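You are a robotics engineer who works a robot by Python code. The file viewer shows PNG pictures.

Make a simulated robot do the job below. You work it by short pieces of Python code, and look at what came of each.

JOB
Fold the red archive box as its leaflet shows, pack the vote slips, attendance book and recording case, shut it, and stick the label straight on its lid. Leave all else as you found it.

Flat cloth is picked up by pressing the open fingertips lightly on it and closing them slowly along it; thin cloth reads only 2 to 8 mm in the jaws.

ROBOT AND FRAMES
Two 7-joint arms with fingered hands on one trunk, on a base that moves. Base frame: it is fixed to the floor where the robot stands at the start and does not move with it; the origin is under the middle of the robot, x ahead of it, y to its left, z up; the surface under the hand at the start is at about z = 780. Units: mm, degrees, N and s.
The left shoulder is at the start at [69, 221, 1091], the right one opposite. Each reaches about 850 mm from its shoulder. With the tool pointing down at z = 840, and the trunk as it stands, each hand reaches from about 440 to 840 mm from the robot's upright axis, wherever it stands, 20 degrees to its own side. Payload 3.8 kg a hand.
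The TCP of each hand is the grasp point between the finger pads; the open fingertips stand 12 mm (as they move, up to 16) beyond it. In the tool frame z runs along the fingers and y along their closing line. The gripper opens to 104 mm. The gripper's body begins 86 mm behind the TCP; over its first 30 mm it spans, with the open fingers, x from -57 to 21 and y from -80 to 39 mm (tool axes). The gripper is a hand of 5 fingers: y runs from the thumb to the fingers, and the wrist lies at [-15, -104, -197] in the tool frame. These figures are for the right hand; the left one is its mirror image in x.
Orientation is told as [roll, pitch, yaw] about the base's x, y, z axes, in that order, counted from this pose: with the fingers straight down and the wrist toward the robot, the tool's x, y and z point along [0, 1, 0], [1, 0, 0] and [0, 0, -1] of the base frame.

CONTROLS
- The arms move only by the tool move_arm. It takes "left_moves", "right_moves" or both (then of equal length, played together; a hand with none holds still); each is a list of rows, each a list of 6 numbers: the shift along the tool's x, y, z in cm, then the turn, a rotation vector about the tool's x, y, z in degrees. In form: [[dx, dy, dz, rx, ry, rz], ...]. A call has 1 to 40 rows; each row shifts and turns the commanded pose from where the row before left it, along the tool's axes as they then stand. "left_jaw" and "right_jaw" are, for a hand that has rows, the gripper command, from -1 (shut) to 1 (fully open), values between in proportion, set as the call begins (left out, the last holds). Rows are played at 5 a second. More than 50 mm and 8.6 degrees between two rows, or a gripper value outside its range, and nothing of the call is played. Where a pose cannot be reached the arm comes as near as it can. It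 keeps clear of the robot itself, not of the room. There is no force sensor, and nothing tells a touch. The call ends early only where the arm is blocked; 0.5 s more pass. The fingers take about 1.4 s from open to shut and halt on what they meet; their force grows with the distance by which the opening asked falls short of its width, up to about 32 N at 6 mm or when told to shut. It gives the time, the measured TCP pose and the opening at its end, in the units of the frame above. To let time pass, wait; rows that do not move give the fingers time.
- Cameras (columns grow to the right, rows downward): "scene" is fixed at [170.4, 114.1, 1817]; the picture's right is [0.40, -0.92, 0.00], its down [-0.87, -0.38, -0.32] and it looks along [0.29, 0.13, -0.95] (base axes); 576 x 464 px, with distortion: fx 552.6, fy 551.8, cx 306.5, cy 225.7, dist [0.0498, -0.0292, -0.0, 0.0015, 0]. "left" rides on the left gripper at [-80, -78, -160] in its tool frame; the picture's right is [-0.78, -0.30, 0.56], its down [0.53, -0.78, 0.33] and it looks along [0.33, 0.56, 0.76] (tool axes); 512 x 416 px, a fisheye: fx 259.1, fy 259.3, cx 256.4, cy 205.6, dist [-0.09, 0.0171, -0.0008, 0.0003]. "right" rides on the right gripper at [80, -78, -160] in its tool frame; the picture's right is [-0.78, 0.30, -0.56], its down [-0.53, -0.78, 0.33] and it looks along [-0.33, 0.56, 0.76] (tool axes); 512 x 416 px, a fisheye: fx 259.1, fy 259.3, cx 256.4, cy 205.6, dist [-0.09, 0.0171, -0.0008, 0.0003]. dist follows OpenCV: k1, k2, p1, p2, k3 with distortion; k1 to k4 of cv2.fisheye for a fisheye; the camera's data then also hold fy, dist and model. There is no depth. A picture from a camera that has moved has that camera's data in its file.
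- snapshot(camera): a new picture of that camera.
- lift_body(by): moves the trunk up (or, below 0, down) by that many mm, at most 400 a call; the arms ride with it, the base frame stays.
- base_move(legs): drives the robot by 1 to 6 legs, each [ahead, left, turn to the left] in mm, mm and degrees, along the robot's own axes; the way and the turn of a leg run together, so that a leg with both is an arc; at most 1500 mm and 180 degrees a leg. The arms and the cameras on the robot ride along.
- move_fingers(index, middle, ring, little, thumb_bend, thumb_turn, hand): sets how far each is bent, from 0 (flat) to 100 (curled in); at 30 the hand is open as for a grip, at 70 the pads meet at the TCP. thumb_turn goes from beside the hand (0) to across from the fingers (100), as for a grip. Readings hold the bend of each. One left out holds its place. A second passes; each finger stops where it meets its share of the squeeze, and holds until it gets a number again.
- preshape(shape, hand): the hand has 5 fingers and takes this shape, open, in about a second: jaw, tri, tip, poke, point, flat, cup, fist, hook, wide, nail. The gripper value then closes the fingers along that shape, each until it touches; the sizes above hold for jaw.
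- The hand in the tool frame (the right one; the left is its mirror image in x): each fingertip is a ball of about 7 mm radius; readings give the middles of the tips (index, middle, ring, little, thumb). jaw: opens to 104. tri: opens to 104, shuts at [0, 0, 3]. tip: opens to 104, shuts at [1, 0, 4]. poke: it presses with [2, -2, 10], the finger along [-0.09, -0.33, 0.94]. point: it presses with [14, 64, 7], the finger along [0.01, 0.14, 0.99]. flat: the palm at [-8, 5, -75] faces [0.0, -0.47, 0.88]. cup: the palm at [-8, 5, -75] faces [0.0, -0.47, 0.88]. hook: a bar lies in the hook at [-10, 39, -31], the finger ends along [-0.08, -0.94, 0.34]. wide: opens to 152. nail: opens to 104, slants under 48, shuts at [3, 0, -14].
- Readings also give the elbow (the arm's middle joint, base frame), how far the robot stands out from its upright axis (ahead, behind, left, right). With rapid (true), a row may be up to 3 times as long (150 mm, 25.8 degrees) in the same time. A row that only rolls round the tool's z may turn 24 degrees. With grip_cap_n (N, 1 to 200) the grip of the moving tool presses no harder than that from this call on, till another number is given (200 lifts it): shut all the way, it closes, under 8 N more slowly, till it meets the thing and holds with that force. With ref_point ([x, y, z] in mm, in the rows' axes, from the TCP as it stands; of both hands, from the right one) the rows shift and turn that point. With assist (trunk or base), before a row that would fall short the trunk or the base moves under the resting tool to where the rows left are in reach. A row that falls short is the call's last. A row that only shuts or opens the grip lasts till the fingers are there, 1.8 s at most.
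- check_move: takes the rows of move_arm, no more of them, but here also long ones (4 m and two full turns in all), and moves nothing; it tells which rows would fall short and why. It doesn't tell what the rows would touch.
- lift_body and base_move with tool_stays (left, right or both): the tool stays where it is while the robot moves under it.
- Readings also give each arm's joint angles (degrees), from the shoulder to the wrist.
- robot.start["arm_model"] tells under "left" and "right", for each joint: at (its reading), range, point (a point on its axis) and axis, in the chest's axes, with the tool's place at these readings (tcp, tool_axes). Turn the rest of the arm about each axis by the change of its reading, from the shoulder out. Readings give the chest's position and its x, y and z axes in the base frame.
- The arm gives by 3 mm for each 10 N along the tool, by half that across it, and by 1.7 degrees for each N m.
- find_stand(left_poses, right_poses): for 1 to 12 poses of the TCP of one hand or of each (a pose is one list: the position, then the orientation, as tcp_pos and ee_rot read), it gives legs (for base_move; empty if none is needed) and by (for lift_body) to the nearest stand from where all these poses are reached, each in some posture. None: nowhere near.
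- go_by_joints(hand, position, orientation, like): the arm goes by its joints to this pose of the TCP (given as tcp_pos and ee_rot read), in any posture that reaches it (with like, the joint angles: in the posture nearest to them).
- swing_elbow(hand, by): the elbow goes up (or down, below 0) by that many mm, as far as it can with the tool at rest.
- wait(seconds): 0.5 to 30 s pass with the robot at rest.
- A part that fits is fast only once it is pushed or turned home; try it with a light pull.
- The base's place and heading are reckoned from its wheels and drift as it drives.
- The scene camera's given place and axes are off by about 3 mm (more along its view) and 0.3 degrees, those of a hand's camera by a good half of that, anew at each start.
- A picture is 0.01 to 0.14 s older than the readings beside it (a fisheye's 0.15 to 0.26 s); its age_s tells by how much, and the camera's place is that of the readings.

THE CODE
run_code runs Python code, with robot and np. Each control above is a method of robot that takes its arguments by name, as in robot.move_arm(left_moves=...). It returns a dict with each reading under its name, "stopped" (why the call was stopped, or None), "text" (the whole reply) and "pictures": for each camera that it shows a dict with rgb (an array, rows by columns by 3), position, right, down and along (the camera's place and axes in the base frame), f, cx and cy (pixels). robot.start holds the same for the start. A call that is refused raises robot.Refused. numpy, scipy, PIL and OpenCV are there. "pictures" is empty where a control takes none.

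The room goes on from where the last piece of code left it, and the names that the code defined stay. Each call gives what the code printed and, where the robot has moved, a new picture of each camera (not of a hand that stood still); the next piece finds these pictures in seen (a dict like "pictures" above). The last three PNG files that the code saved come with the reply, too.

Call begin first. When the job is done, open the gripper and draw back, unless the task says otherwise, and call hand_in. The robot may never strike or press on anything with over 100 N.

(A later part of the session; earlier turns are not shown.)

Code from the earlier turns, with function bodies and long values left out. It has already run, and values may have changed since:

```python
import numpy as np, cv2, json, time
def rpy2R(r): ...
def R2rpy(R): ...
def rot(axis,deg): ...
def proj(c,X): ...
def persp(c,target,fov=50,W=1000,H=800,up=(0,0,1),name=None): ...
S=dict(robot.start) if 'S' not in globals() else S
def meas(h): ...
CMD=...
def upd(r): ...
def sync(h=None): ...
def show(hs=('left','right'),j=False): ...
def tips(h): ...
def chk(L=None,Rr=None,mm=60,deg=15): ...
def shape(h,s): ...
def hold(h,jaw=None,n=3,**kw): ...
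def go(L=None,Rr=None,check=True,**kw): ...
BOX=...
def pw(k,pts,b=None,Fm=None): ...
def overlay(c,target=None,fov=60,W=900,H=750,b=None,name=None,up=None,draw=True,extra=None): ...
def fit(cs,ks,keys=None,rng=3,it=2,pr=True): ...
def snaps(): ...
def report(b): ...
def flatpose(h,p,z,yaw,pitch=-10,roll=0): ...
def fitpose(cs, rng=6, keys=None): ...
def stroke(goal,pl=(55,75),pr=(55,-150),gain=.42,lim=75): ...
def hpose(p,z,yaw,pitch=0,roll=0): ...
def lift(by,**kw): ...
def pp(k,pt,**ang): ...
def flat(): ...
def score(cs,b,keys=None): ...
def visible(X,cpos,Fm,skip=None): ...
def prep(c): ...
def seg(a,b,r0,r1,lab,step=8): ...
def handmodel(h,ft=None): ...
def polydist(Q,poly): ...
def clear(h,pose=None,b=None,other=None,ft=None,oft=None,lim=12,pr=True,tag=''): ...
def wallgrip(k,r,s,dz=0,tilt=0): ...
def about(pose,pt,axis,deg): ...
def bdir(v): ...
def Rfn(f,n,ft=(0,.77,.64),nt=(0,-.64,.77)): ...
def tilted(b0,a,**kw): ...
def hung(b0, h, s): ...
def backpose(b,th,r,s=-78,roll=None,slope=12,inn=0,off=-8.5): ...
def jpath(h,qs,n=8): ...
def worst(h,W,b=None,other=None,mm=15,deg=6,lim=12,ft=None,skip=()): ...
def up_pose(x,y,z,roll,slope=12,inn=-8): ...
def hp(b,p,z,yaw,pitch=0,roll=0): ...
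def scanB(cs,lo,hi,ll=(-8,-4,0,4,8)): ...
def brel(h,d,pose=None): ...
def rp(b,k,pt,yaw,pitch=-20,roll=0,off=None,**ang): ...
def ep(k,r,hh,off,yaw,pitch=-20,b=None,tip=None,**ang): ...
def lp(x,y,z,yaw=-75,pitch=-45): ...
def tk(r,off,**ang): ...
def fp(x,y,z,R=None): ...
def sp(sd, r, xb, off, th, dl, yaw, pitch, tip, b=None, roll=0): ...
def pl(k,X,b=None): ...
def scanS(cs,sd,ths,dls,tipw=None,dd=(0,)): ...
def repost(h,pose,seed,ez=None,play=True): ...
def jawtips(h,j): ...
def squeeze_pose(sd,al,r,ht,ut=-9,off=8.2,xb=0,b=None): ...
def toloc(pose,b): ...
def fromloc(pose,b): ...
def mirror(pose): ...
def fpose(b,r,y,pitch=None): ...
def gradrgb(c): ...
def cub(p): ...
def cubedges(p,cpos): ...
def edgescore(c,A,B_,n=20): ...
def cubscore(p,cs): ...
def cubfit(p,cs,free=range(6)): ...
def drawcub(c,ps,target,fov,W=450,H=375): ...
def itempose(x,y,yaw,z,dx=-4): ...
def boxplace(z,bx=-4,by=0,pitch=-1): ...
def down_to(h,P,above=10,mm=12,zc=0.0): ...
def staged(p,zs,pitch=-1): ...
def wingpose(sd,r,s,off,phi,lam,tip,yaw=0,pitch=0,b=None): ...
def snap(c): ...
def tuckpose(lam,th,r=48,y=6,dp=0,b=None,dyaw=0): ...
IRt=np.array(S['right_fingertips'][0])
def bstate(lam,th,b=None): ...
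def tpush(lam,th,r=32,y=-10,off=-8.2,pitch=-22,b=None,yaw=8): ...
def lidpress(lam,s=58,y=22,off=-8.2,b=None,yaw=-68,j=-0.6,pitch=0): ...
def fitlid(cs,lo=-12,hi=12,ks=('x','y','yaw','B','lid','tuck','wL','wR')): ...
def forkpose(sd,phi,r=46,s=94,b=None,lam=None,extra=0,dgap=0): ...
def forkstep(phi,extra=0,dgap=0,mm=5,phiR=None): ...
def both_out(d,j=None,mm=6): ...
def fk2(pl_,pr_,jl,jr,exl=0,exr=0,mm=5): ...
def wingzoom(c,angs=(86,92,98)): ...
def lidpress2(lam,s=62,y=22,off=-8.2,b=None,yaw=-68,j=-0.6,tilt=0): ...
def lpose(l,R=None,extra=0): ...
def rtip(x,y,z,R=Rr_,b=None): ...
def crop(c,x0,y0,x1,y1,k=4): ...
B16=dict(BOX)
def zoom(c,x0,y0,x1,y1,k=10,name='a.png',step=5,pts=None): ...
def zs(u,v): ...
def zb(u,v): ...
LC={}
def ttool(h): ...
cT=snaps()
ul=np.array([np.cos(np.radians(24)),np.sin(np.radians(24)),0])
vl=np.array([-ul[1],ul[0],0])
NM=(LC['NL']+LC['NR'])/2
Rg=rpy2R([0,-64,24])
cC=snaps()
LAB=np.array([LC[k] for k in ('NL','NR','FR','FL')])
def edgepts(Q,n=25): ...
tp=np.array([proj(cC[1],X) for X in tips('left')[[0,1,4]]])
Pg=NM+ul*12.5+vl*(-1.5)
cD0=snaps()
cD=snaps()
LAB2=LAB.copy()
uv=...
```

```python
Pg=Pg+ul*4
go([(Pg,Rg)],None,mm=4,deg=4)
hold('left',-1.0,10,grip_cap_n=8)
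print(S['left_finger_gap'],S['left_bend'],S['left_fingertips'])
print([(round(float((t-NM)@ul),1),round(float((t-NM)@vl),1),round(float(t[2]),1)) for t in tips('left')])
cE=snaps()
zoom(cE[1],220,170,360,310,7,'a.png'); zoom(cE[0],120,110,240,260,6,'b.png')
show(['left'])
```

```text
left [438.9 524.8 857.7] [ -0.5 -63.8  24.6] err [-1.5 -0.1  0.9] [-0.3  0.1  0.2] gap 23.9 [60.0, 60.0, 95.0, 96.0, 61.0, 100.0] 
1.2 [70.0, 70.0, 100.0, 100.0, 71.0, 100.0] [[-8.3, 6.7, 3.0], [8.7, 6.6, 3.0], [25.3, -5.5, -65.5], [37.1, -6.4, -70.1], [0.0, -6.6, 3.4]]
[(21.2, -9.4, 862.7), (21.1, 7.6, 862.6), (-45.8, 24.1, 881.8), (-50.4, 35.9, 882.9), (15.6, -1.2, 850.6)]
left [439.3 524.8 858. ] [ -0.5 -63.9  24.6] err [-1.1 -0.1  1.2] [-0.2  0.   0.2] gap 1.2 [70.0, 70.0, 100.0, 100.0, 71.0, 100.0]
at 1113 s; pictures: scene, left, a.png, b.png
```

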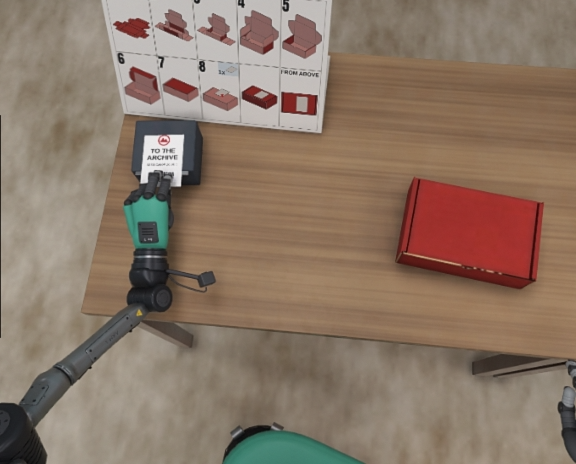

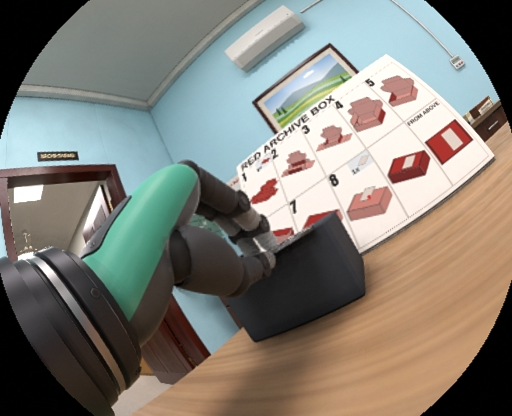

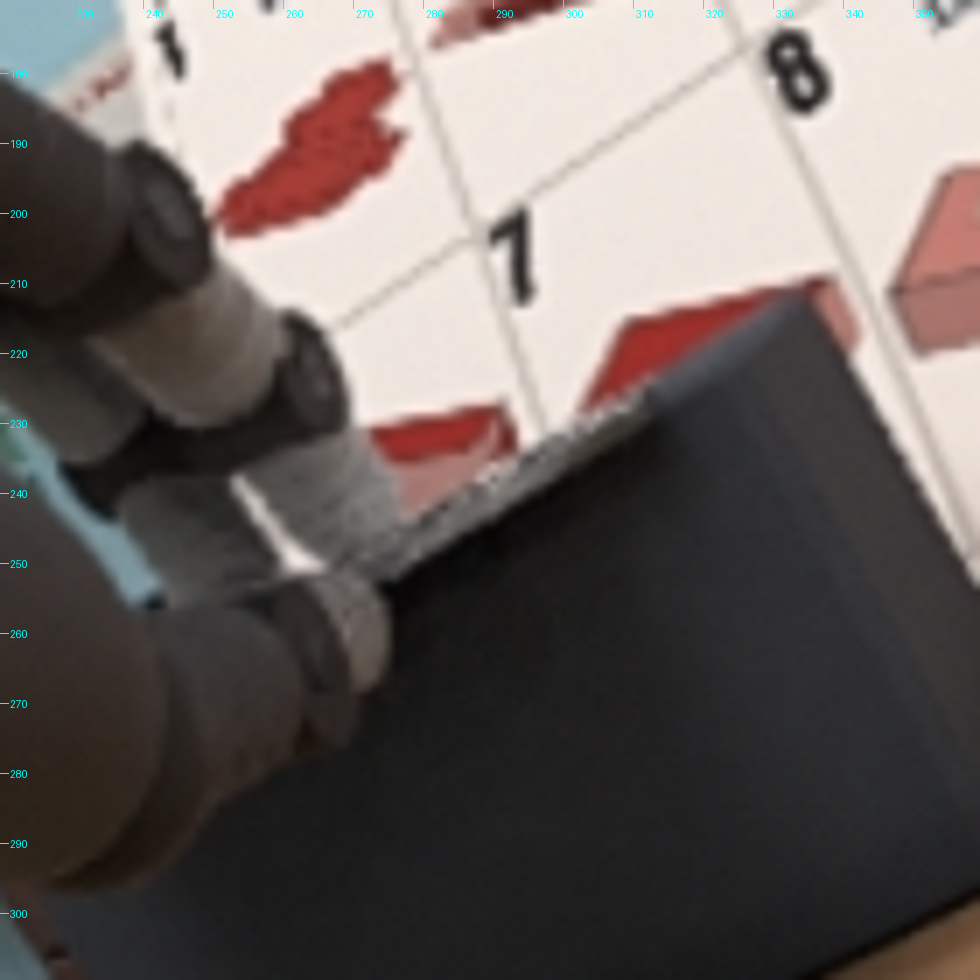

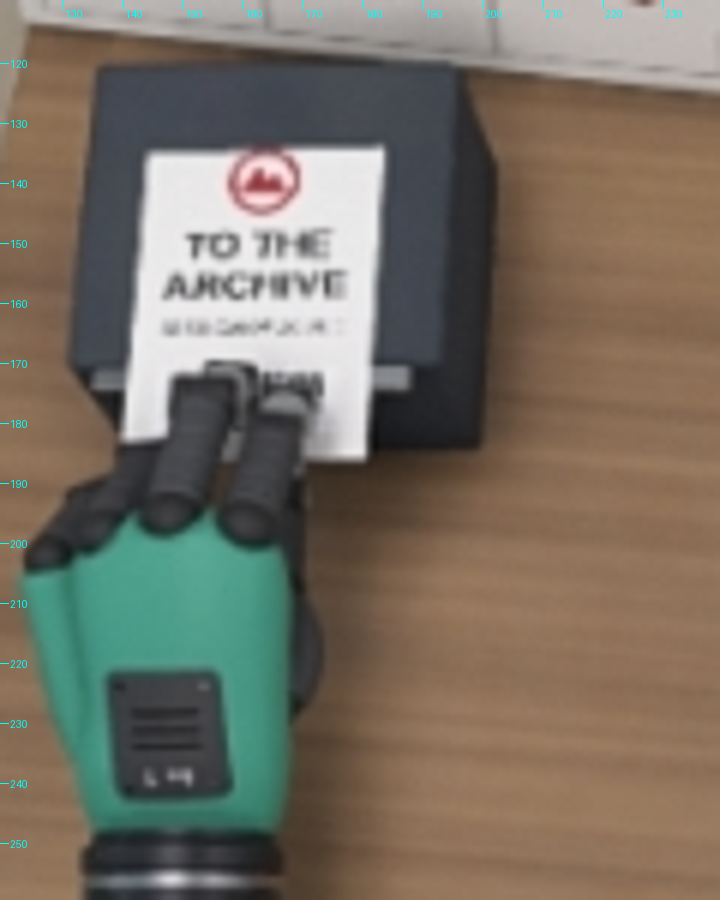

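```python
go([(Pg+[0,0,10]-ul*1,Rg),(Pg+[0,0,22]-ul*4,Rg)],None,mm=2.5,deg=4)
print(S['left_finger_gap'],S['left_bend'],S['left_fingertips'])
cE=snaps()
zoom(cE[1],220,170,360,310,7,'a.png'); zoom(cE[0],120,110,240,260,6,'b.png')
```

```text
left [433.7 522.7 880.1] [ -0.6 -63.7  24.7] err [-3.  -0.6  1.3] [-0.4  0.2  0.2] gap 1.2 [70.0, 70.0, 100.0, 100.0, 71.0, 100.0] 
1.2 [70.0, 70.0, 100.0, 100.0, 71.0, 100.0] [[-7.7, 6.2, 3.0], [9.4, 5.8, 3.4], [25.7, -4.1, -65.9], [37.2, -5.1, -70.5], [0.2, -5.5, 2.4]]
at 1116 s; pictures: scene, left, a.png, b.png
```

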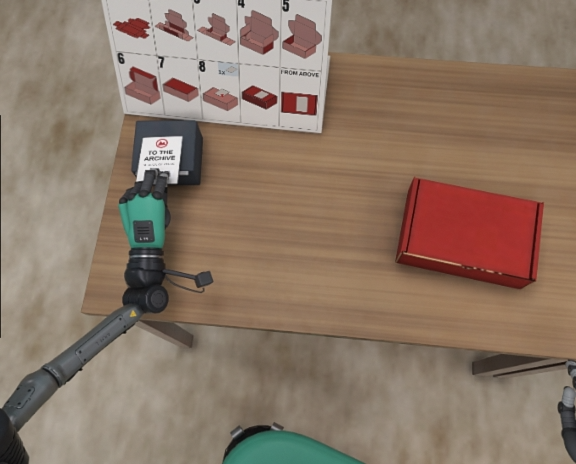

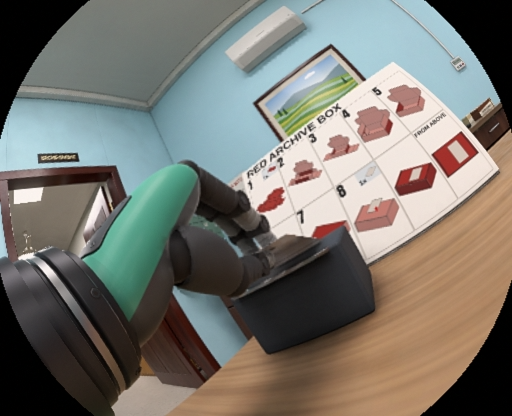

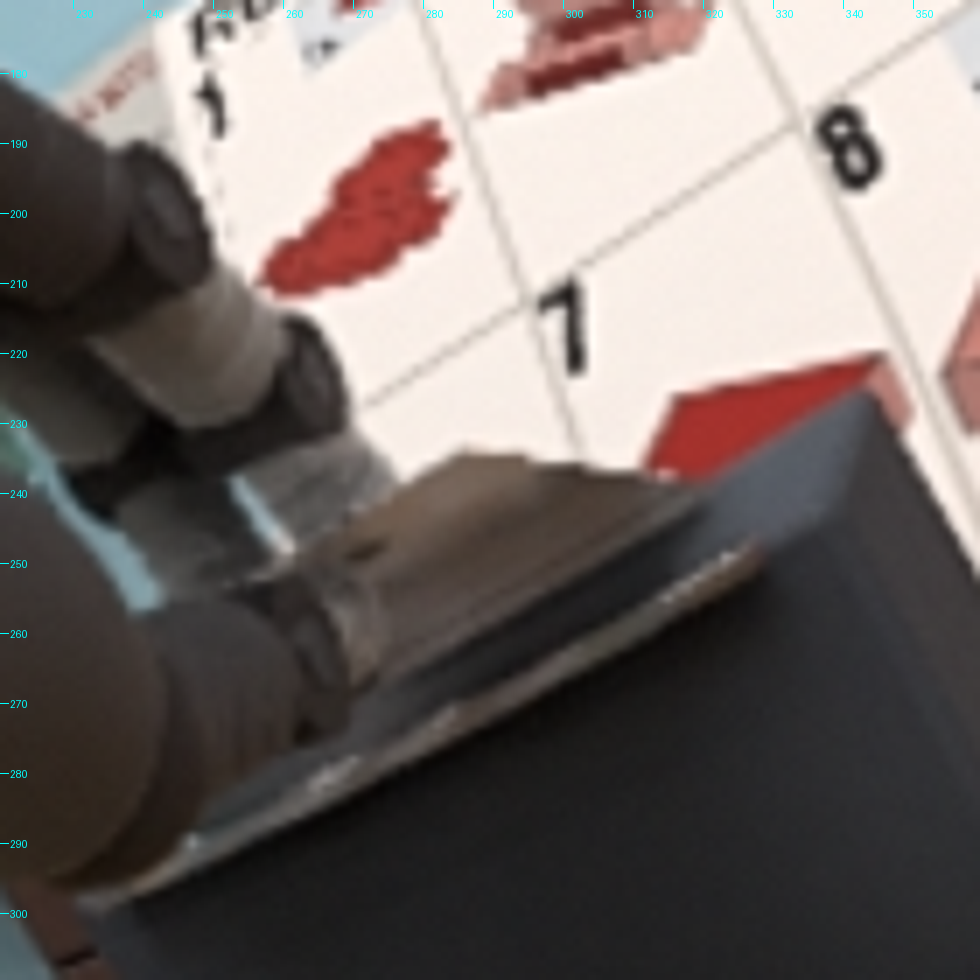

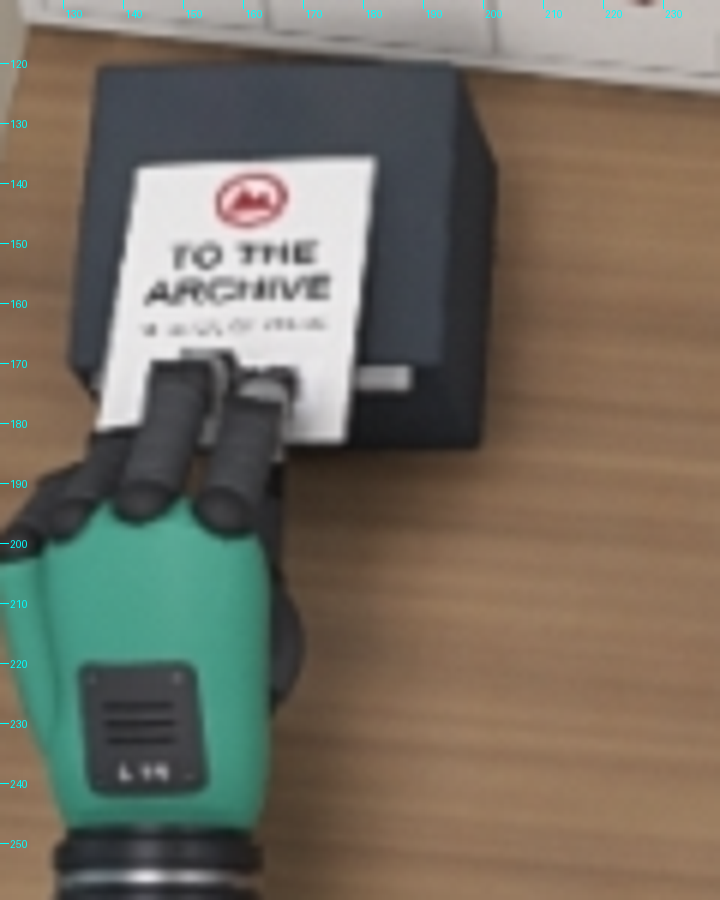

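```python
go([(Pg+[0,0,45]-ul*10,Rg),(Pg+[0,0,85]-ul*30,Rg)],None,mm=5,deg=4)
print(S['left_finger_gap'],S['left_bend'],S['left_fingertips'])
cE=snaps()
zoom(cE[1],210,180,360,330,6,'a.png'); zoom(cE[0],100,110,240,260,6,'b.png')
```

```text
left [411.8 513.5 942.3] [ -0.5 -63.7  24.6] err [-1.2  0.8  0.5] [-0.3  0.2  0.2] gap 2.1 [71.0, 71.0, 100.0, 100.0, 69.0, 100.0] 
2.1 [71.0, 71.0, 100.0, 100.0, 69.0, 100.0] [[-9.2, 5.2, 3.4], [9.4, 5.8, 3.4], [25.7, -4.1, -65.9], [37.2, -5.1, -70.5], [-1.1, -4.6, 1.8]]
at 1119 s; pictures: scene, left, a.png, b.png
```

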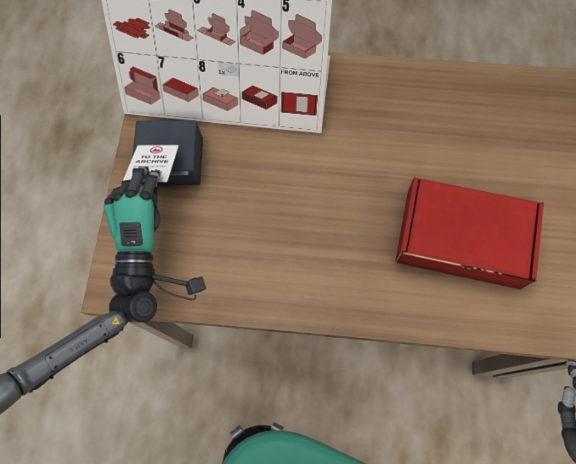

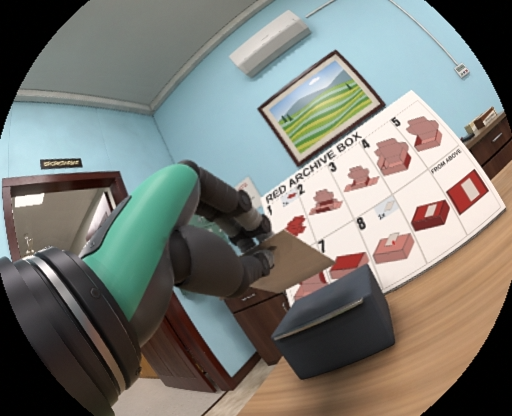

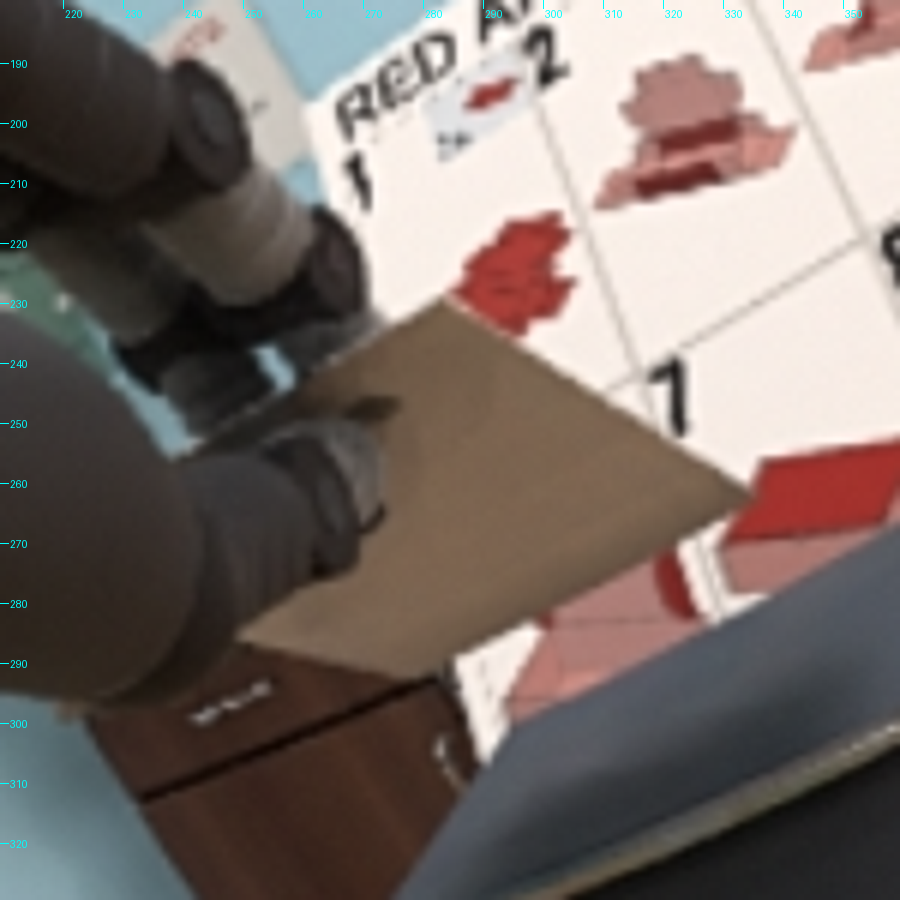

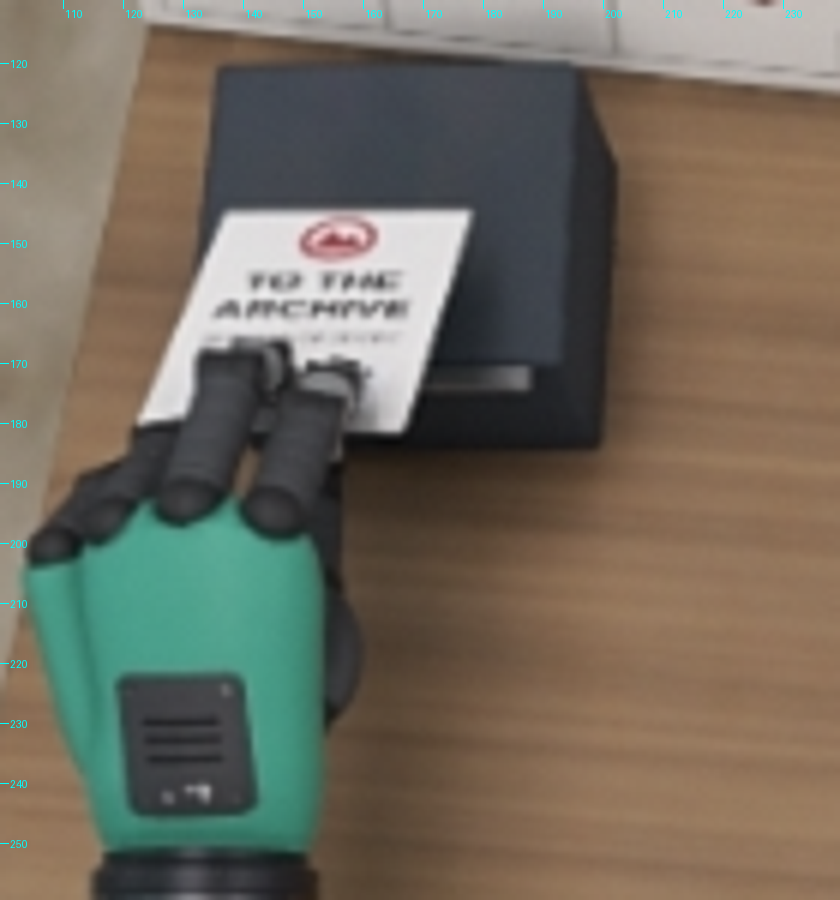

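```python
from scipy.optimize import least_squares
from scipy.spatial.transform import Rotation as Rot
LQ=np.array([[-55,38,0],[-55,-38,0],[55,-38,0],[55,38,0.]])  # NL NR FR FL
def labfit(obs,X0,R0):
    def f(v):
        R=Rot.from_rotvec(v[3:]).as_matrix()@R0
        return np.concatenate([w*(proj(c,v[:3]+R@LQ[i])-np.array(uv)) for c,i,uv,w in obs])
    r=least_squares(f,np.r_[X0,0,0,0]); R=Rot.from_rotvec(r.x[3:]).as_matrix()@R0
    print('res',r.fun.round(1)); return r.x[:3],R
def zz(x0,y0,k): return lambda u,v:(x0+u/k-.5,y0+v/k-.5)
zl=zz(210,180,6); z0=zz(100,110,6)
oL=[(cE[1],1,zl(443,295),1),(cE[1],2,zl(757,493),1),(cE[1],3,zl(410,680),1)]
oS=[(cE[0],3,z0(222,211),1),(cE[0],2,z0(473,210),1),(cE[0],1,z0(408,433),1)]
p,R=meas('left')
R0=rot([0,0,1],24)@rot([0,1,0],30)
for o in (oL+oS,oL):
    X,RL=labfit(o,p+R0@np.array([37,0,0]),R0)
    print(X.round(1),Rot.from_matrix(RL).as_euler('ZYX',degrees=True).round(1),'tool:',(R.T@(X-p)).round(1),(R.T@RL).round(3).tolist())
    print('tips in label',[(RL.T@(t-X)).round(1).tolist() for t in tips('left')[[0,1,4]]])
X,RL=labfit(oL+oS,p+R0@np.array([37,0,0]),R0)
LT=(R.T@(X-p),R.T@RL)
```

```text
res [ 0.4  0.1  1.3 -0.7 -0.8  0.1 -0.2  0.3 -0.7  0.3 -1.2 -0.4]
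[439.7 530.3 920.2] [23.4 29.5 -0.7] tool: [ 3.9 -5.5 38.8] [[-0.01, 1.0, 0.003], [-0.056, -0.003, 0.998], [0.998, 0.01, 0.056]]
tips in label [[-46.1, -2.2, -4.9], [-37.7, 5.0, 10.0], [-41.2, -8.6, 5.0]]
res [ 0.  0.  0.  0.  0. -0.]
[446.9 537.1 919.5] [23.3 30.8 -1.1] tool: [ 7.3 -2.  47.5] [[-0.01, 1.0, 0.008], [-0.078, -0.009, 0.997], [0.997, 0.01, 0.078]]
tips in label [[-54.4, -5.6, -10.2], [-46.3, 1.5, 5.0], [-49.7, -12.0, -0.2]]
res [ 0.4  0.1  1.3 -0.7 -0.8  0.1 -0.2  0.3 -0.7  0.3 -1.2 -0.4]
at 1119 s; pictures: none, as the robot has not moved
```

```python
print(S['left_finger_gap'],S['left_bend'],S['left_fingertips'],S['time_s'])
print(tips('left').round(1), meas('left'))
print(S['text'][:1500])
```

```text
2.1 [71.0, 71.0, 100.0, 100.0, 69.0, 100.0] [[-9.2, 5.2, 3.4], [9.4, 5.8, 3.4], [25.7, -4.1, -65.9], [37.2, -5.1, -70.5], [-1.1, -4.6, 1.8]] 1118.8
[[401.6 511.3 938.6]
 [412.1 523.9 947.4]
 [469.1 530.2 904.1]
 [479.1 537.1 906.4]
 [412.5 509.2 944.9]] (array([411.8, 513.5, 942.3]), array([[ 0.6, -0.5, -0.6],
       [ 0.6,  0.8, -0. ],
       [ 0.5, -0.4,  0.8]]))
taken
at 1119 s; pictures: none, as the robot has not moved
```

```python
RLab0=R0.copy()
R0=np.array([[0,1,0],[1,0,0],[0,0,-1.]]).T
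import types, builtins
def gnames(co):
    s=set(co.co_names)
    for c in co.co_consts:
        if isinstance(c,types.CodeType): s|=gnames(c)
    return s
for nm in ['go','meas','sync','show','tips','hold','chk','rpy2R','R2rpy','rot','proj','ray','onz','tri','persp','snap','snaps','fit','scan','frames','pw','pl','clear','look','overlay','upd','shape','fing','lift','ik','fk','repost','gbj']:
    f=globals()[nm]
    g=[(k,type(globals()[k]).__name__) for k in gnames(f.__code__) if k in globals() and not isinstance(globals()[k],(types.FunctionType,types.ModuleType))]
    print(nm,g)
print(meas('left'),R2rpy(meas('left')[1]),R2rpy(CMD['left'][1]))
p,R=meas('left'); X=p+R@LT[0]; RL=R@LT[1]
print('tips in label',[(RL.T@(t-X)).round(1).tolist() for t in tips('left')[[0,1,4]]])
```

```text
go [('CMD', 'dict'), ('robot', 'Robot'), ('Halt', 'type')]
meas [('S', 'dict')]
sync [('CMD', 'dict')]
show [('CMD', 'dict'), ('T', 'ndarray'), ('Rot', 'type'), ('S', 'dict')]
tips [('T', 'ndarray'), ('S', 'dict')]
hold [('CMD', 'dict')]
chk [('CMD', 'dict'), ('robot', 'Robot')]
rpy2R [('R0', 'ndarray'), ('Rot', 'type')]
R2rpy [('R0', 'ndarray'), ('T', 'ndarray'), ('Rot', 'type')]
rot [('Rot', 'type')]
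proj [('T', 'ndarray')]
ray [('c_', 'NoneType')]
onz []
tri []
persp []
snap [('robot', 'Robot'), ('SHIFT', 'ndarray'), ('CE', 'dict'), ('PIC', 'dict')]
snaps []
fit [('BOX', 'dict'), ('x', 'int')]
scan [('POLY', 'dict'), ('KID', 'dict'), ('BOX', 'dict')]
frames [('Rot', 'type'), ('BOX', 'dict')]
pw [('T', 'ndarray'), ('c_', 'NoneType')]
pl []
clear [('CMD', 'dict'), ('T', 'ndarray'), ('POLY', 'dict'), ('OBST', 'dict')]
look []
overlay [('SAMP', 'dict'), ('BOX', 'dict'), ('POLY', 'dict')]
upd [('PIC', 'dict'), ('S', 'dict')]
shape [('robot', 'Robot')]
fing [('robot', 'Robot')]
lift [('robot', 'Robot'), ('S', 'dict')]
ik [('T', 'ndarray'), ('Rot', 'type'), ('AM', 'dict'), ('x', 'int')]
fk [('T', 'ndarray'), ('Rot', 'type'), ('AM', 'dict')]
repost []
gbj [('CMD', 'dict'), ('robot', 'Robot')]
(array([411.8, 513.5, 942.3]), array([[-0.4,  0.4,  0.8],
       [ 0.9,  0.2,  0.4],
       [-0. ,  0.9, -0.4]])) [ -0.5 -63.7  24.6] [ -0. -64.  24.]
tips in label [[-35.8, -13.5, 8.7], [-36.0, 5.1, 9.3], [-36.9, -5.4, -1.2]]
at 1119 s; pictures: none, as the robot has not moved
```

```python
BOX.update(B16); fit([cE[0]],['x','y','yaw']); B17=dict(BOX)
overlay(cE[0],np.array([580,-36,850.]),24,name='a.png')
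exb=rot([0,0,1],B17['yaw'])[:,0]; eyb=rot([0,0,1],B17['yaw'])[:,1]
LIDC=pw('lid',(74,0,-1.2),B17); print('lid centre',LIDC, pl('floor',LIDC,B17))
TGT=LIDC-eyb*18.5
LT=(LT[0]+LT[1]@np.array([0,0,3.0]),LT[1])
def labpose(inc,dz=0,dx=0,dy=0,dyaw=0):
    RLw=rot([0,0,1],B17['yaw']+dyaw)@rot([0,1,0],inc)
    far=TGT+exb*(55+dx)+eyb*dy+[0,0,dz]; Xw=far-RLw@np.array([55,0,0])
    Rw=RLw@LT[1].T; return (Xw-Rw@LT[0],Rw)
for inc in (25,20):
    P,R=labpose(inc); print(inc,P.round(0),R2rpy(R).round(1)); print(clear('left',(P,R),b=B17))
def rpress(x,y,z,yaw=60,pitch=-8):
    R=rpy2R([0,pitch,yaw]); q=TGT+exb*x+eyb*y; q[2]=z; return (q-R@IRt,R)
for j in robot.start['arm_model']['left']['joints'] if 'joints' in robot.start['arm_model']['left'] else []: print(j['range'])
up=labpose(22,dz=70)
chk([(np.array([400,300,960.]),rpy2R([0,-66,18])),up,labpose(22)],[(np.array([450,-260,990.]),rpy2R([0,-15,35])),rpress(45,0,930),rpress(45,0,864)])
PL,RL_=labpose(22); PR,RR_=rpress(45,0,864)
print(robot.find_stand(left_poses=[list(PL)+list(R2rpy(RL_)),list(up[0])+list(R2rpy(up[1]))],right_poses=[list(PR)+list(R2rpy(RR_)),list(PR+[0,0,70])+list(R2rpy(RR_))]))
```

```text
{'x': 581.0, 'y': -38.3, 'yaw': 11.0} 550
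lid centre [579.7 -38.5 854.7] [-1.3  0.  74. ]
25 [555. -67. 895.] [  1.  -68.2  10.5]
 l 
{}
20 [551. -67. 887.] [  1.2 -73.2  10.4]
 l F:thumb 9 | lid:thumb 7,thumbtip 12 | tuck:thumb 8 | table:wrist 7
{'F': [(9, 'thumb')], 'lid': [(7, 'thumb'), (12, 'thumbtip')], 'tuck': [(8, 'thumb')], 'table': [(7, 'wrist')]}
13 left hand would fall short: row 13 (row 13: the arm is stretched; short by 19.0 mm and 0.0 degrees; the last pose is in reach with the trunk moved by -100.0 mm; with assist the robot looks for a place from which the rows are in reach)
right hand would fall short: row 11, 12, 13 (row 11: the arm is stretched; short by 30.0 mm and 3.0 degrees; the last pose is in reach with the trunk moved by -200.0 mm; with assist the robot looks for a place from which the rows are in reach)
left fingertips at the last pose, as now bent (base frame): [[559.0, -75.0, 895.0], [555.0, -57.0, 895.0], [485.0, -55.0, 908.0], [478.0, -44.0, 908.0], [553.0, -67.0, 885.0]]
right fingertips at the last pose, as now bent (base frame): [[625.0, -50.0, 862.0], [608.0, -128.0, 909.0], [619.0, -138.0, 915.0], [629.0, -145.0, 919.0], [605.0, -78.0, 885.0]]
{'stopped': None, 'text': 'legs: [[150.0, 0.0, 0.0]]\nby: -100.0', 'legs': [[150.0, 0.0, 0.0]], 'by': -100.0, 'pictures': {}}
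at 1119 s; pictures: scene, a.png
```

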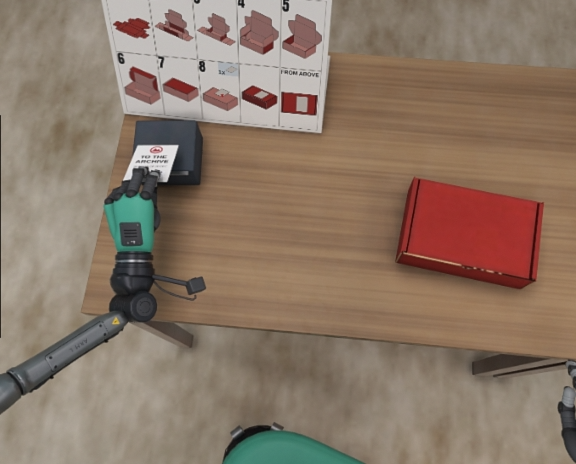

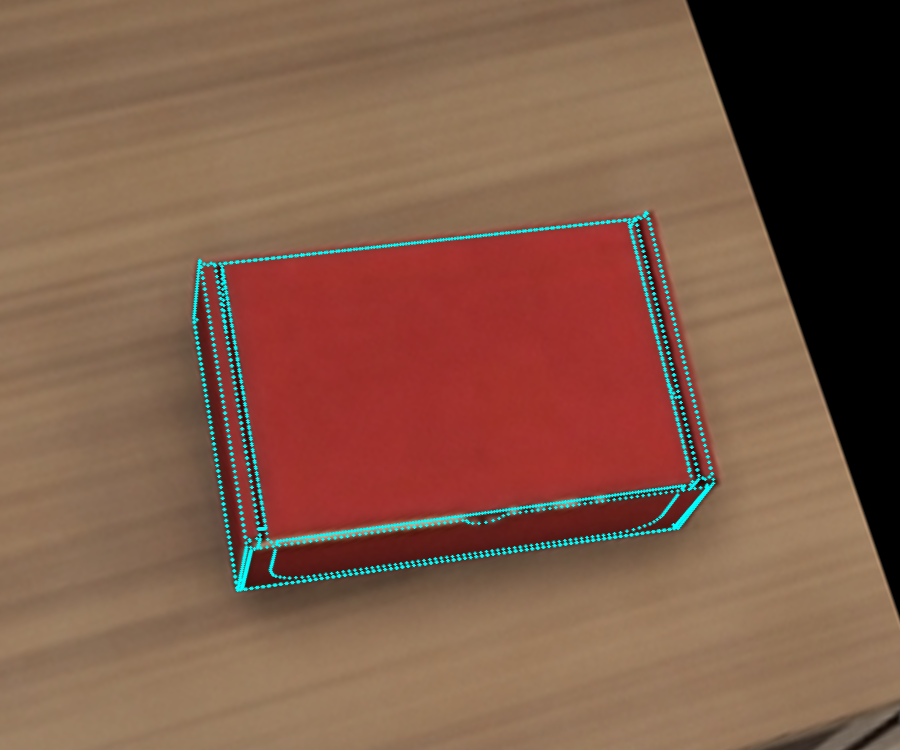

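```python
W=[(np.array([380,450,985.]),rpy2R([0,-64,22])),(np.array([390,130,1000.]),rpy2R([0,-62,8]))]
chk(W)
go(W,None,mm=16,deg=4)
print(S['left_finger_gap'],S['left_fingertips'])
r=robot.base_move(legs=[[127,0,0]]); upd(r); sync()
print(r['stopped'],S['robot x, y, heading'],S['chest position'])
show(j=True)
up=labpose(22,dz=70)
chk([up,labpose(22)],[rpress(45,0,960),rpress(45,0,864)])
```

```text
8 every row is in reach
left fingertips at the last pose, as now bent (base frame): [[396.0, 122.0, 1004.0], [393.0, 140.0, 1004.0], [326.0, 146.0, 1027.0], [320.0, 158.0, 1028.0], [388.0, 130.0, 995.0]]
left [389.8 129.3 999.7] [  0.3 -62.2   7.6] err [-0.2 -0.7 -0.3] [ 0.2 -0.2 -0.1] gap 0.9 [70.0, 71.0, 100.0, 100.0, 71.0, 100.0] 
0.9 [[-7.1, 5.8, 2.9], [9.4, 5.8, 3.4], [25.7, -4.1, -65.9], [37.2, -5.1, -70.5], [-1.1, -4.6, 1.8]]
None [2.7, -0.7, -0.1] [-2.2, -1.5, 1204.4]
left [515.  130.  999.4] [  0.3 -62.1   7.7] err [0. 0. 0.] [0. 0. 0.] gap 0.9 [70.0, 71.0, 100.0, 100.0, 71.0, 100.0] [21.7, 40.9, -53.9, 124.6, -59.6, -69.0, 85.2]
right [ 448.2 -221.1  987.4] [ -0.1 -24.8  10.3] err [0. 0. 0.] [0. 0. 0.] gap 96.0 [29.0, 100.0, 100.0, 100.0, 99.0, 88.0] [9.7, 90.1, -22.8, 143.4, 14.4, -45.2, 76.7]
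6 every row is in reach
left fingertips at the last pose, as now bent (base frame): [[559.0, -75.0, 895.0], [556.0, -58.0, 895.0], [486.0, -56.0, 908.0], [479.0, -45.0, 908.0], [553.0, -68.0, 885.0]]
right fingertips at the last pose, as now bent (base frame): [[624.0, -51.0, 866.0], [606.0, -129.0, 912.0], [618.0, -139.0, 918.0], [628.0, -146.0, 922.0], [604.0, -79.0, 888.0]]
at 1127 s; pictures: scene, right, left
```

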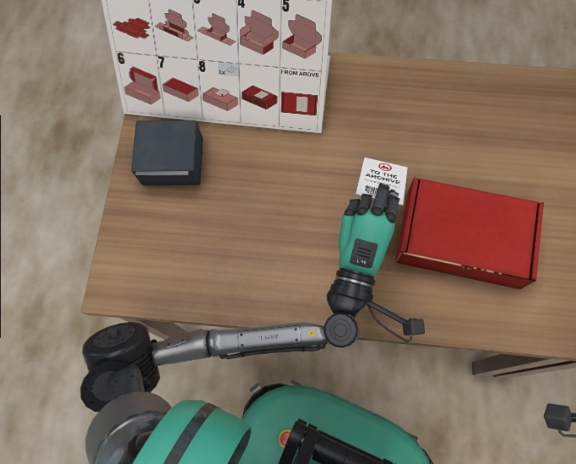

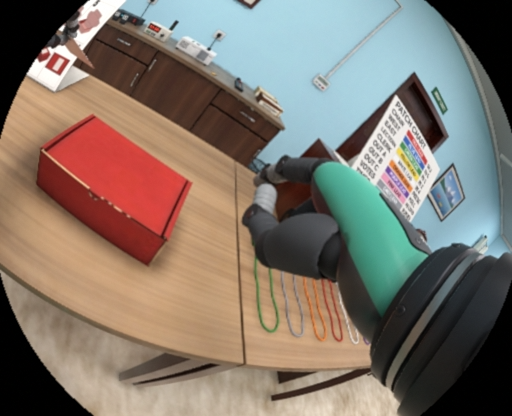

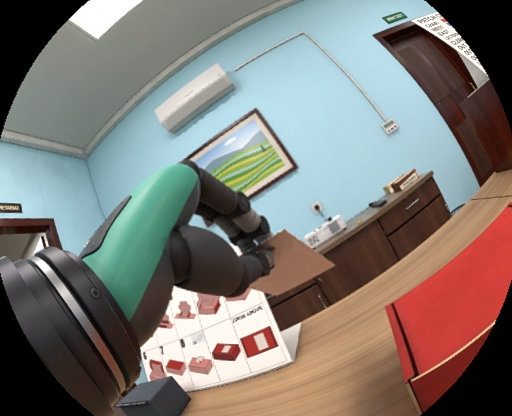

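```python
WL=[labpose(25,dz=100,dy=100),labpose(22,dz=60),labpose(22,dz=25)]
WR=[rpress(30,-130,1000,yaw=40,pitch=-15),rpress(45,-90,950),rpress(45,-75,930)]
for l,r_ in zip(WL,WR): clear('left',l,b=B17,other=r_); clear('right',r_,b=B17,other=l)
clear('left',labpose(22),b=B17,other=rpress(45,0,864),lim=30)
go(WL,WR,mm=14,deg=4)
cF=snaps()
print(S['left_finger_gap'],S['left_fingertips'])
def labworld():
    p,R=meas('left'); return p+R@LT[0],R@LT[1]
Xw,Rw=labworld(); Q=Xw+LQ@Rw.T
zoom(cF[0],400,170,550,300,6,'a.png',pts=[proj(cF[0],q) for q in Q])
uvr=np.array([proj(cF[2],q) for q in Q]); print(uvr)
x0,y0=(uvr.mean(0)-[85,75]).astype(int); x0=max(x0,0); y0=max(y0,0); print(x0,y0)
zoom(cF[2],x0,y0,x0+170,y0+150,6,'b.png',pts=uvr)
zoom(cF[1],210,180,360,330,6,'c.png',pts=[proj(cF[1],q) for q in Q])
```

```text
l 
 r 
 l 
 r 
 l 
 r 
 l F:thumb 14,thumbtip 29 | lid:thumb 11,thumbtip 15 | tuck:thumb 13,thumbtip 26 | table:wrist 18 | other:indextip 15,thumbtip 20,index 22
left [554.4 -64.8 916. ] [  2.1 -71.4   9.3] err [1.8 2.3 0.9] [ 0.4 -0.2 -0.2] gap 0.8 [71.0, 71.0, 100.0, 100.0, 71.0, 100.0] 
right [ 618.5 -184.6  923.8] [ 0.  -8.3 59.7] err [-3.7 -0.7  3.4] [ 0.3 -0.2 -0.3] gap 96.0 [29.0, 100.0, 100.0, 100.0, 99.0, 88.0] 
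0.8 [[-8.0, 4.5, 2.9], [9.4, 5.8, 3.4], [25.7, -4.1, -65.9], [37.2, -5.1, -70.5], [-0.7, -6.0, 1.2]]
[[146.2  84.6]
 [155.  145.6]
 [229.7 173.2]
 [211.3 121.2]]
100 56
at 1132 s; pictures: scene, right, left, a.png, b.png, c.png
```

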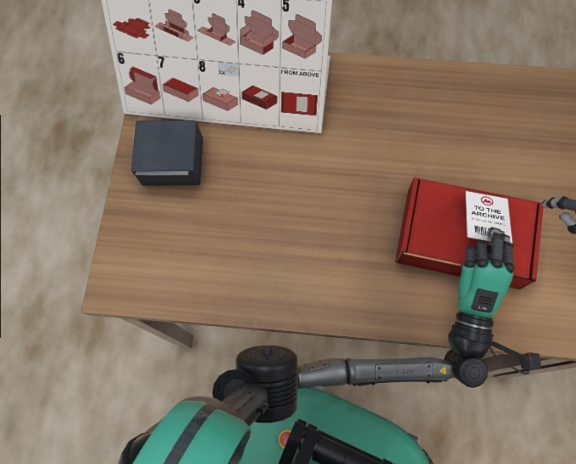

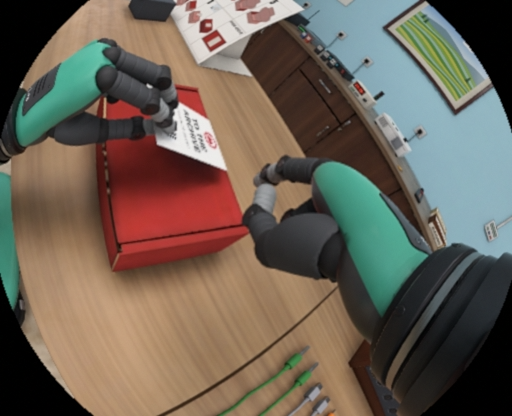

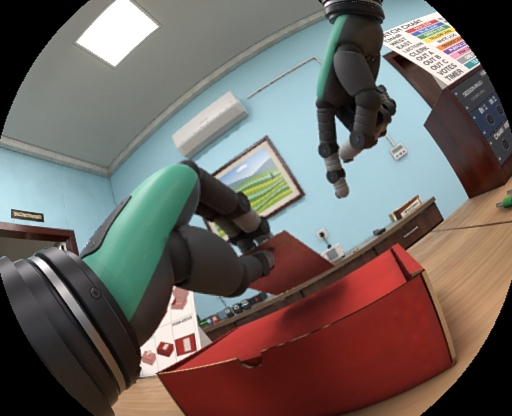

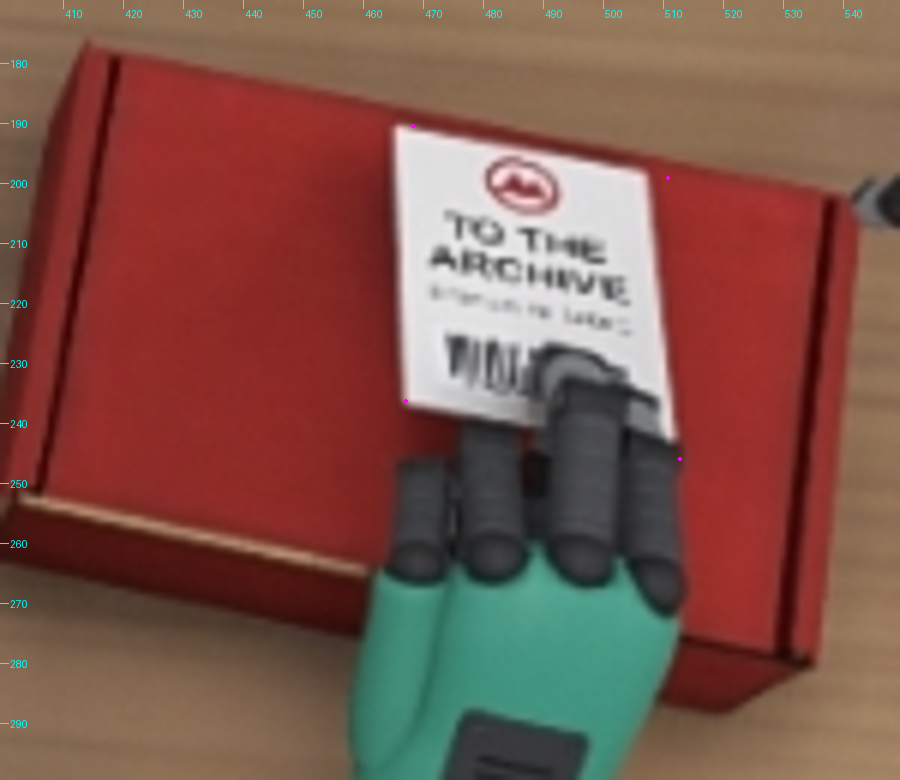

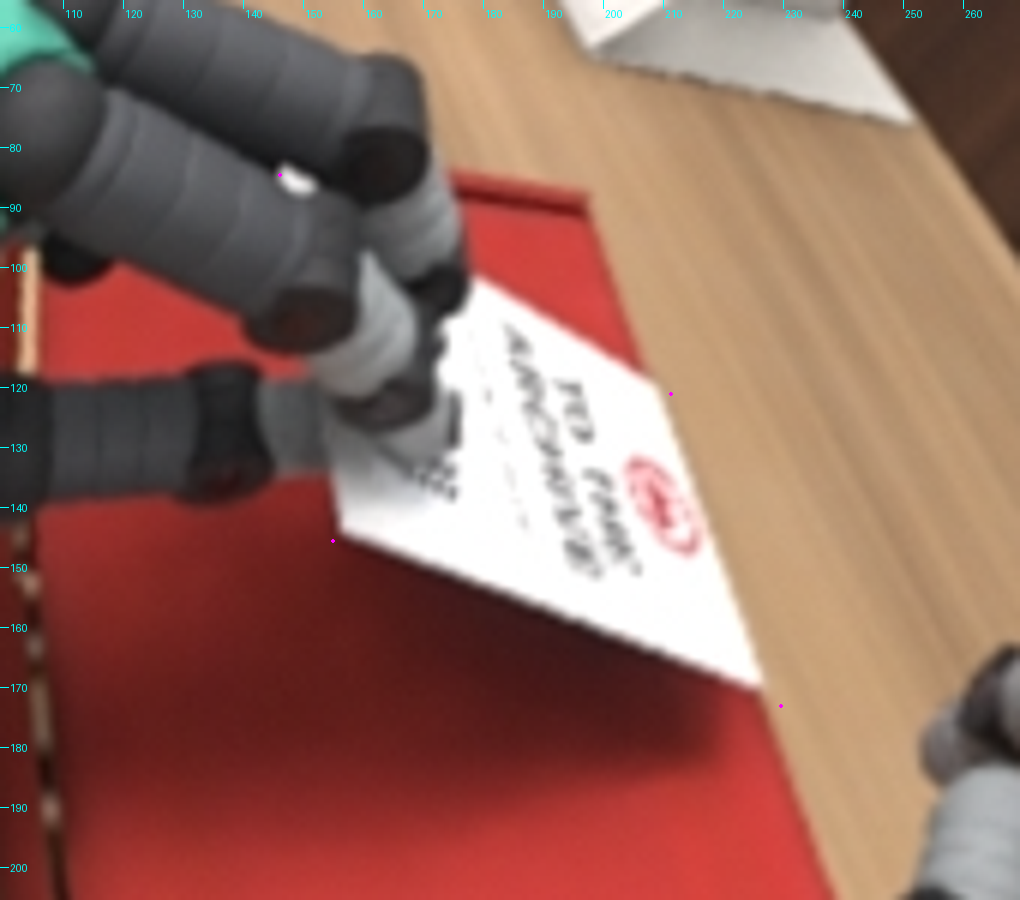

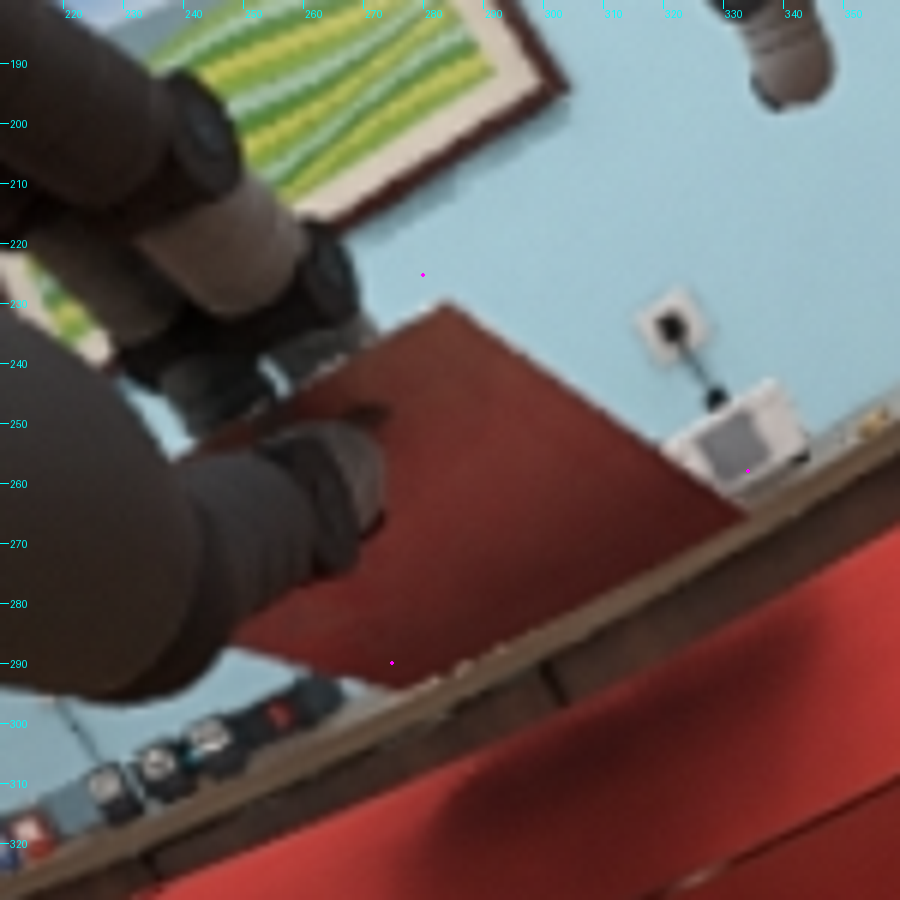

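```python
def labfit(obs,X0,Ri,pr=True):
    def f(v):
        R_=Rot.from_rotvec(v[3:]).as_matrix()@Ri
        return np.concatenate([w*(proj(c,v[:3]+R_@LQ[i])-np.array(uv)) for c,i,uv,w in obs])
    r=least_squares(f,np.r_[X0,0,0,0]); R_=Rot.from_rotvec(r.x[3:]).as_matrix()@Ri
    if pr: print('res',r.fun.round(1))
    return r.x[:3],R_
z0=zz(400,170,6); zr=zz(100,56,6); zl=zz(210,180,6)
oS=[(cF[0],3,z0(393,125),1),(cF[0],2,z0(647,172),1),(cF[0],0,z0(404,404),1)]
oR=[(cF[2],1,zr(342,532),1),(cF[2],2,zr(765,689),1),(cF[2],3,zr(661,384),1)]
oL=[(cF[1],1,zl(446,299),.5),(cF[1],2,zl(750,517),.5),(cF[1],3,zl(402,689),.5)]
BB={}
for nm,cc in (('scene',[cF[0]]),('right',[cF[2]]),('all',cF)):
    BOX.update(B17); fit(cc,['x','y','yaw']); BB[nm]=dict(BOX)
for nm,o in (('S+R',oS+oR),('all',oS+oR+oL),('S+L',oS+oL)):
    X_,R_=labfit(o,Xw,Rw)
    print(nm,X_.round(1),Rot.from_matrix(R_).as_euler('ZYX',degrees=True).round(1))
    print('  corners in floor(scene box):',[pl('floor',X_+R_@q,BB['scene']).round(1).tolist() for q in LQ])
    if nm=='all': XF,RF=X_,R_
print('model',Xw.round(1),Rot.from_matrix(Rw).as_euler('ZYX',degrees=True).round(1))
```

```text
{'x': 580.9, 'y': -38.3, 'yaw': 11.0} 461
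{'x': 583.1, 'y': -36.5, 'yaw': 11.4} 545
{'x': 583.8, 'y': -37.7, 'yaw': 11.3} 1531
res [ 0.3  0.4  0.1  0.5 -0.6 -0.8  0.   0.3  0.7  0.2 -0.6 -0.6]
S+R [588.9 -50.2 900.2] [12.8 22.9  1.5]
  corners in floor(scene box): [[-45.9, 23.3, 141.8], [-44.3, -52.7, 140.0], [57.0, -49.5, 97.2], [55.4, 26.5, 99.0]]
res [ 0.1  0.3 -0.1  0.4 -0.8 -1.1  0.4  1.3  0.5  1.1 -0.6  0.3 -1.6  0.1 -1.1 -0.9 -2.  -0.2]
all [589.8 -50.  898.7] [12.7 23.   1.5]
  corners in floor(scene box): [[-44.9, 23.3, 140.4], [-43.4, -52.6, 138.6], [57.8, -49.6, 95.6], [56.3, 26.4, 97.4]]
res [ 0.4  0.6  0.3  0.1 -0.1 -0.8  0.4  0.3 -0.2 -0.6 -1.   0.6]
S+L [591.1 -51.2 896.6] [13.1 23.1  0.6]
  corners in floor(scene box): [[-44.2, 21.6, 137.9], [-41.8, -54.3, 137.1], [59.3, -50.7, 94.0], [56.9, 25.3, 94.7]]
model [589.  -53.7 901.3] [10.9 21.8  0.3]
at 1132 s; pictures: none, as the robot has not moved
```

```python
X_,R_=labfit(oS+oR+[(c,i,uv,.25) for c,i,uv,w in oL],Xw,Rw)
Pc,Rc=CMD['left']
LT=(Rc.T@(X_-Pc),Rc.T@R_)   # label relative to the commanded pose
B17['yaw']=11.1
P,R=labpose(23,dz=9); print(P-Pc,R2rpy(R)-R2rpy(Rc))
go([labpose(23,dz=20),(P,R)],[rpress(45,-65,925),rpress(45,-60,915)],mm=4,deg=1)
cG=snaps()
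Pc,Rc=CMD['left']; Xw,Rw=Pc+Rc@LT[0],Rc@LT[1]; Q=Xw+LQ@Rw.T
zoom(cG[0],400,170,550,300,6,'a.png',pts=[proj(cG[0],q) for q in Q])
uvr=np.array([proj(cG[2],q) for q in Q])
x0,y0=(uvr.mean(0)-[85,75]).astype(int); print(x0,y0)
zoom(cG[2],x0,y0,x0+170,y0+150,6,'b.png',pts=uvr)
zoom(cG[1],210,180,360,330,6,'c.png',pts=[proj(cG[1],q) for q in Q])
```

```text
res [ 0.2  0.3 -0.1  0.5 -0.7 -0.9  0.1  0.7  0.6  0.5 -0.6 -0.3 -1.  -0.2 -0.7 -0.6 -1.2 -0.2]
[ -2.   -4.9 -14.1] [-4.3  0.1  3. ]
left [552.8 -72.2 902.4] [ -2.3 -71.1  12.5] err [ 2.2 -0.2  1.4] [ 0.3  0.1 -0. ] gap 0.8 [71.0, 71.0, 100.0, 100.0, 71.0, 100.0] 
right [ 615.  -169.9  907.6] [ 0.  -8.3 59.7] err [-4.4 -0.7  2.2] [ 0.3 -0.2 -0.3] gap 96.0 [29.0, 100.0, 100.0, 100.0, 99.0, 88.0] 
102 68
at 1134 s; pictures: scene, right, left, a.png, b.png, c.png
```

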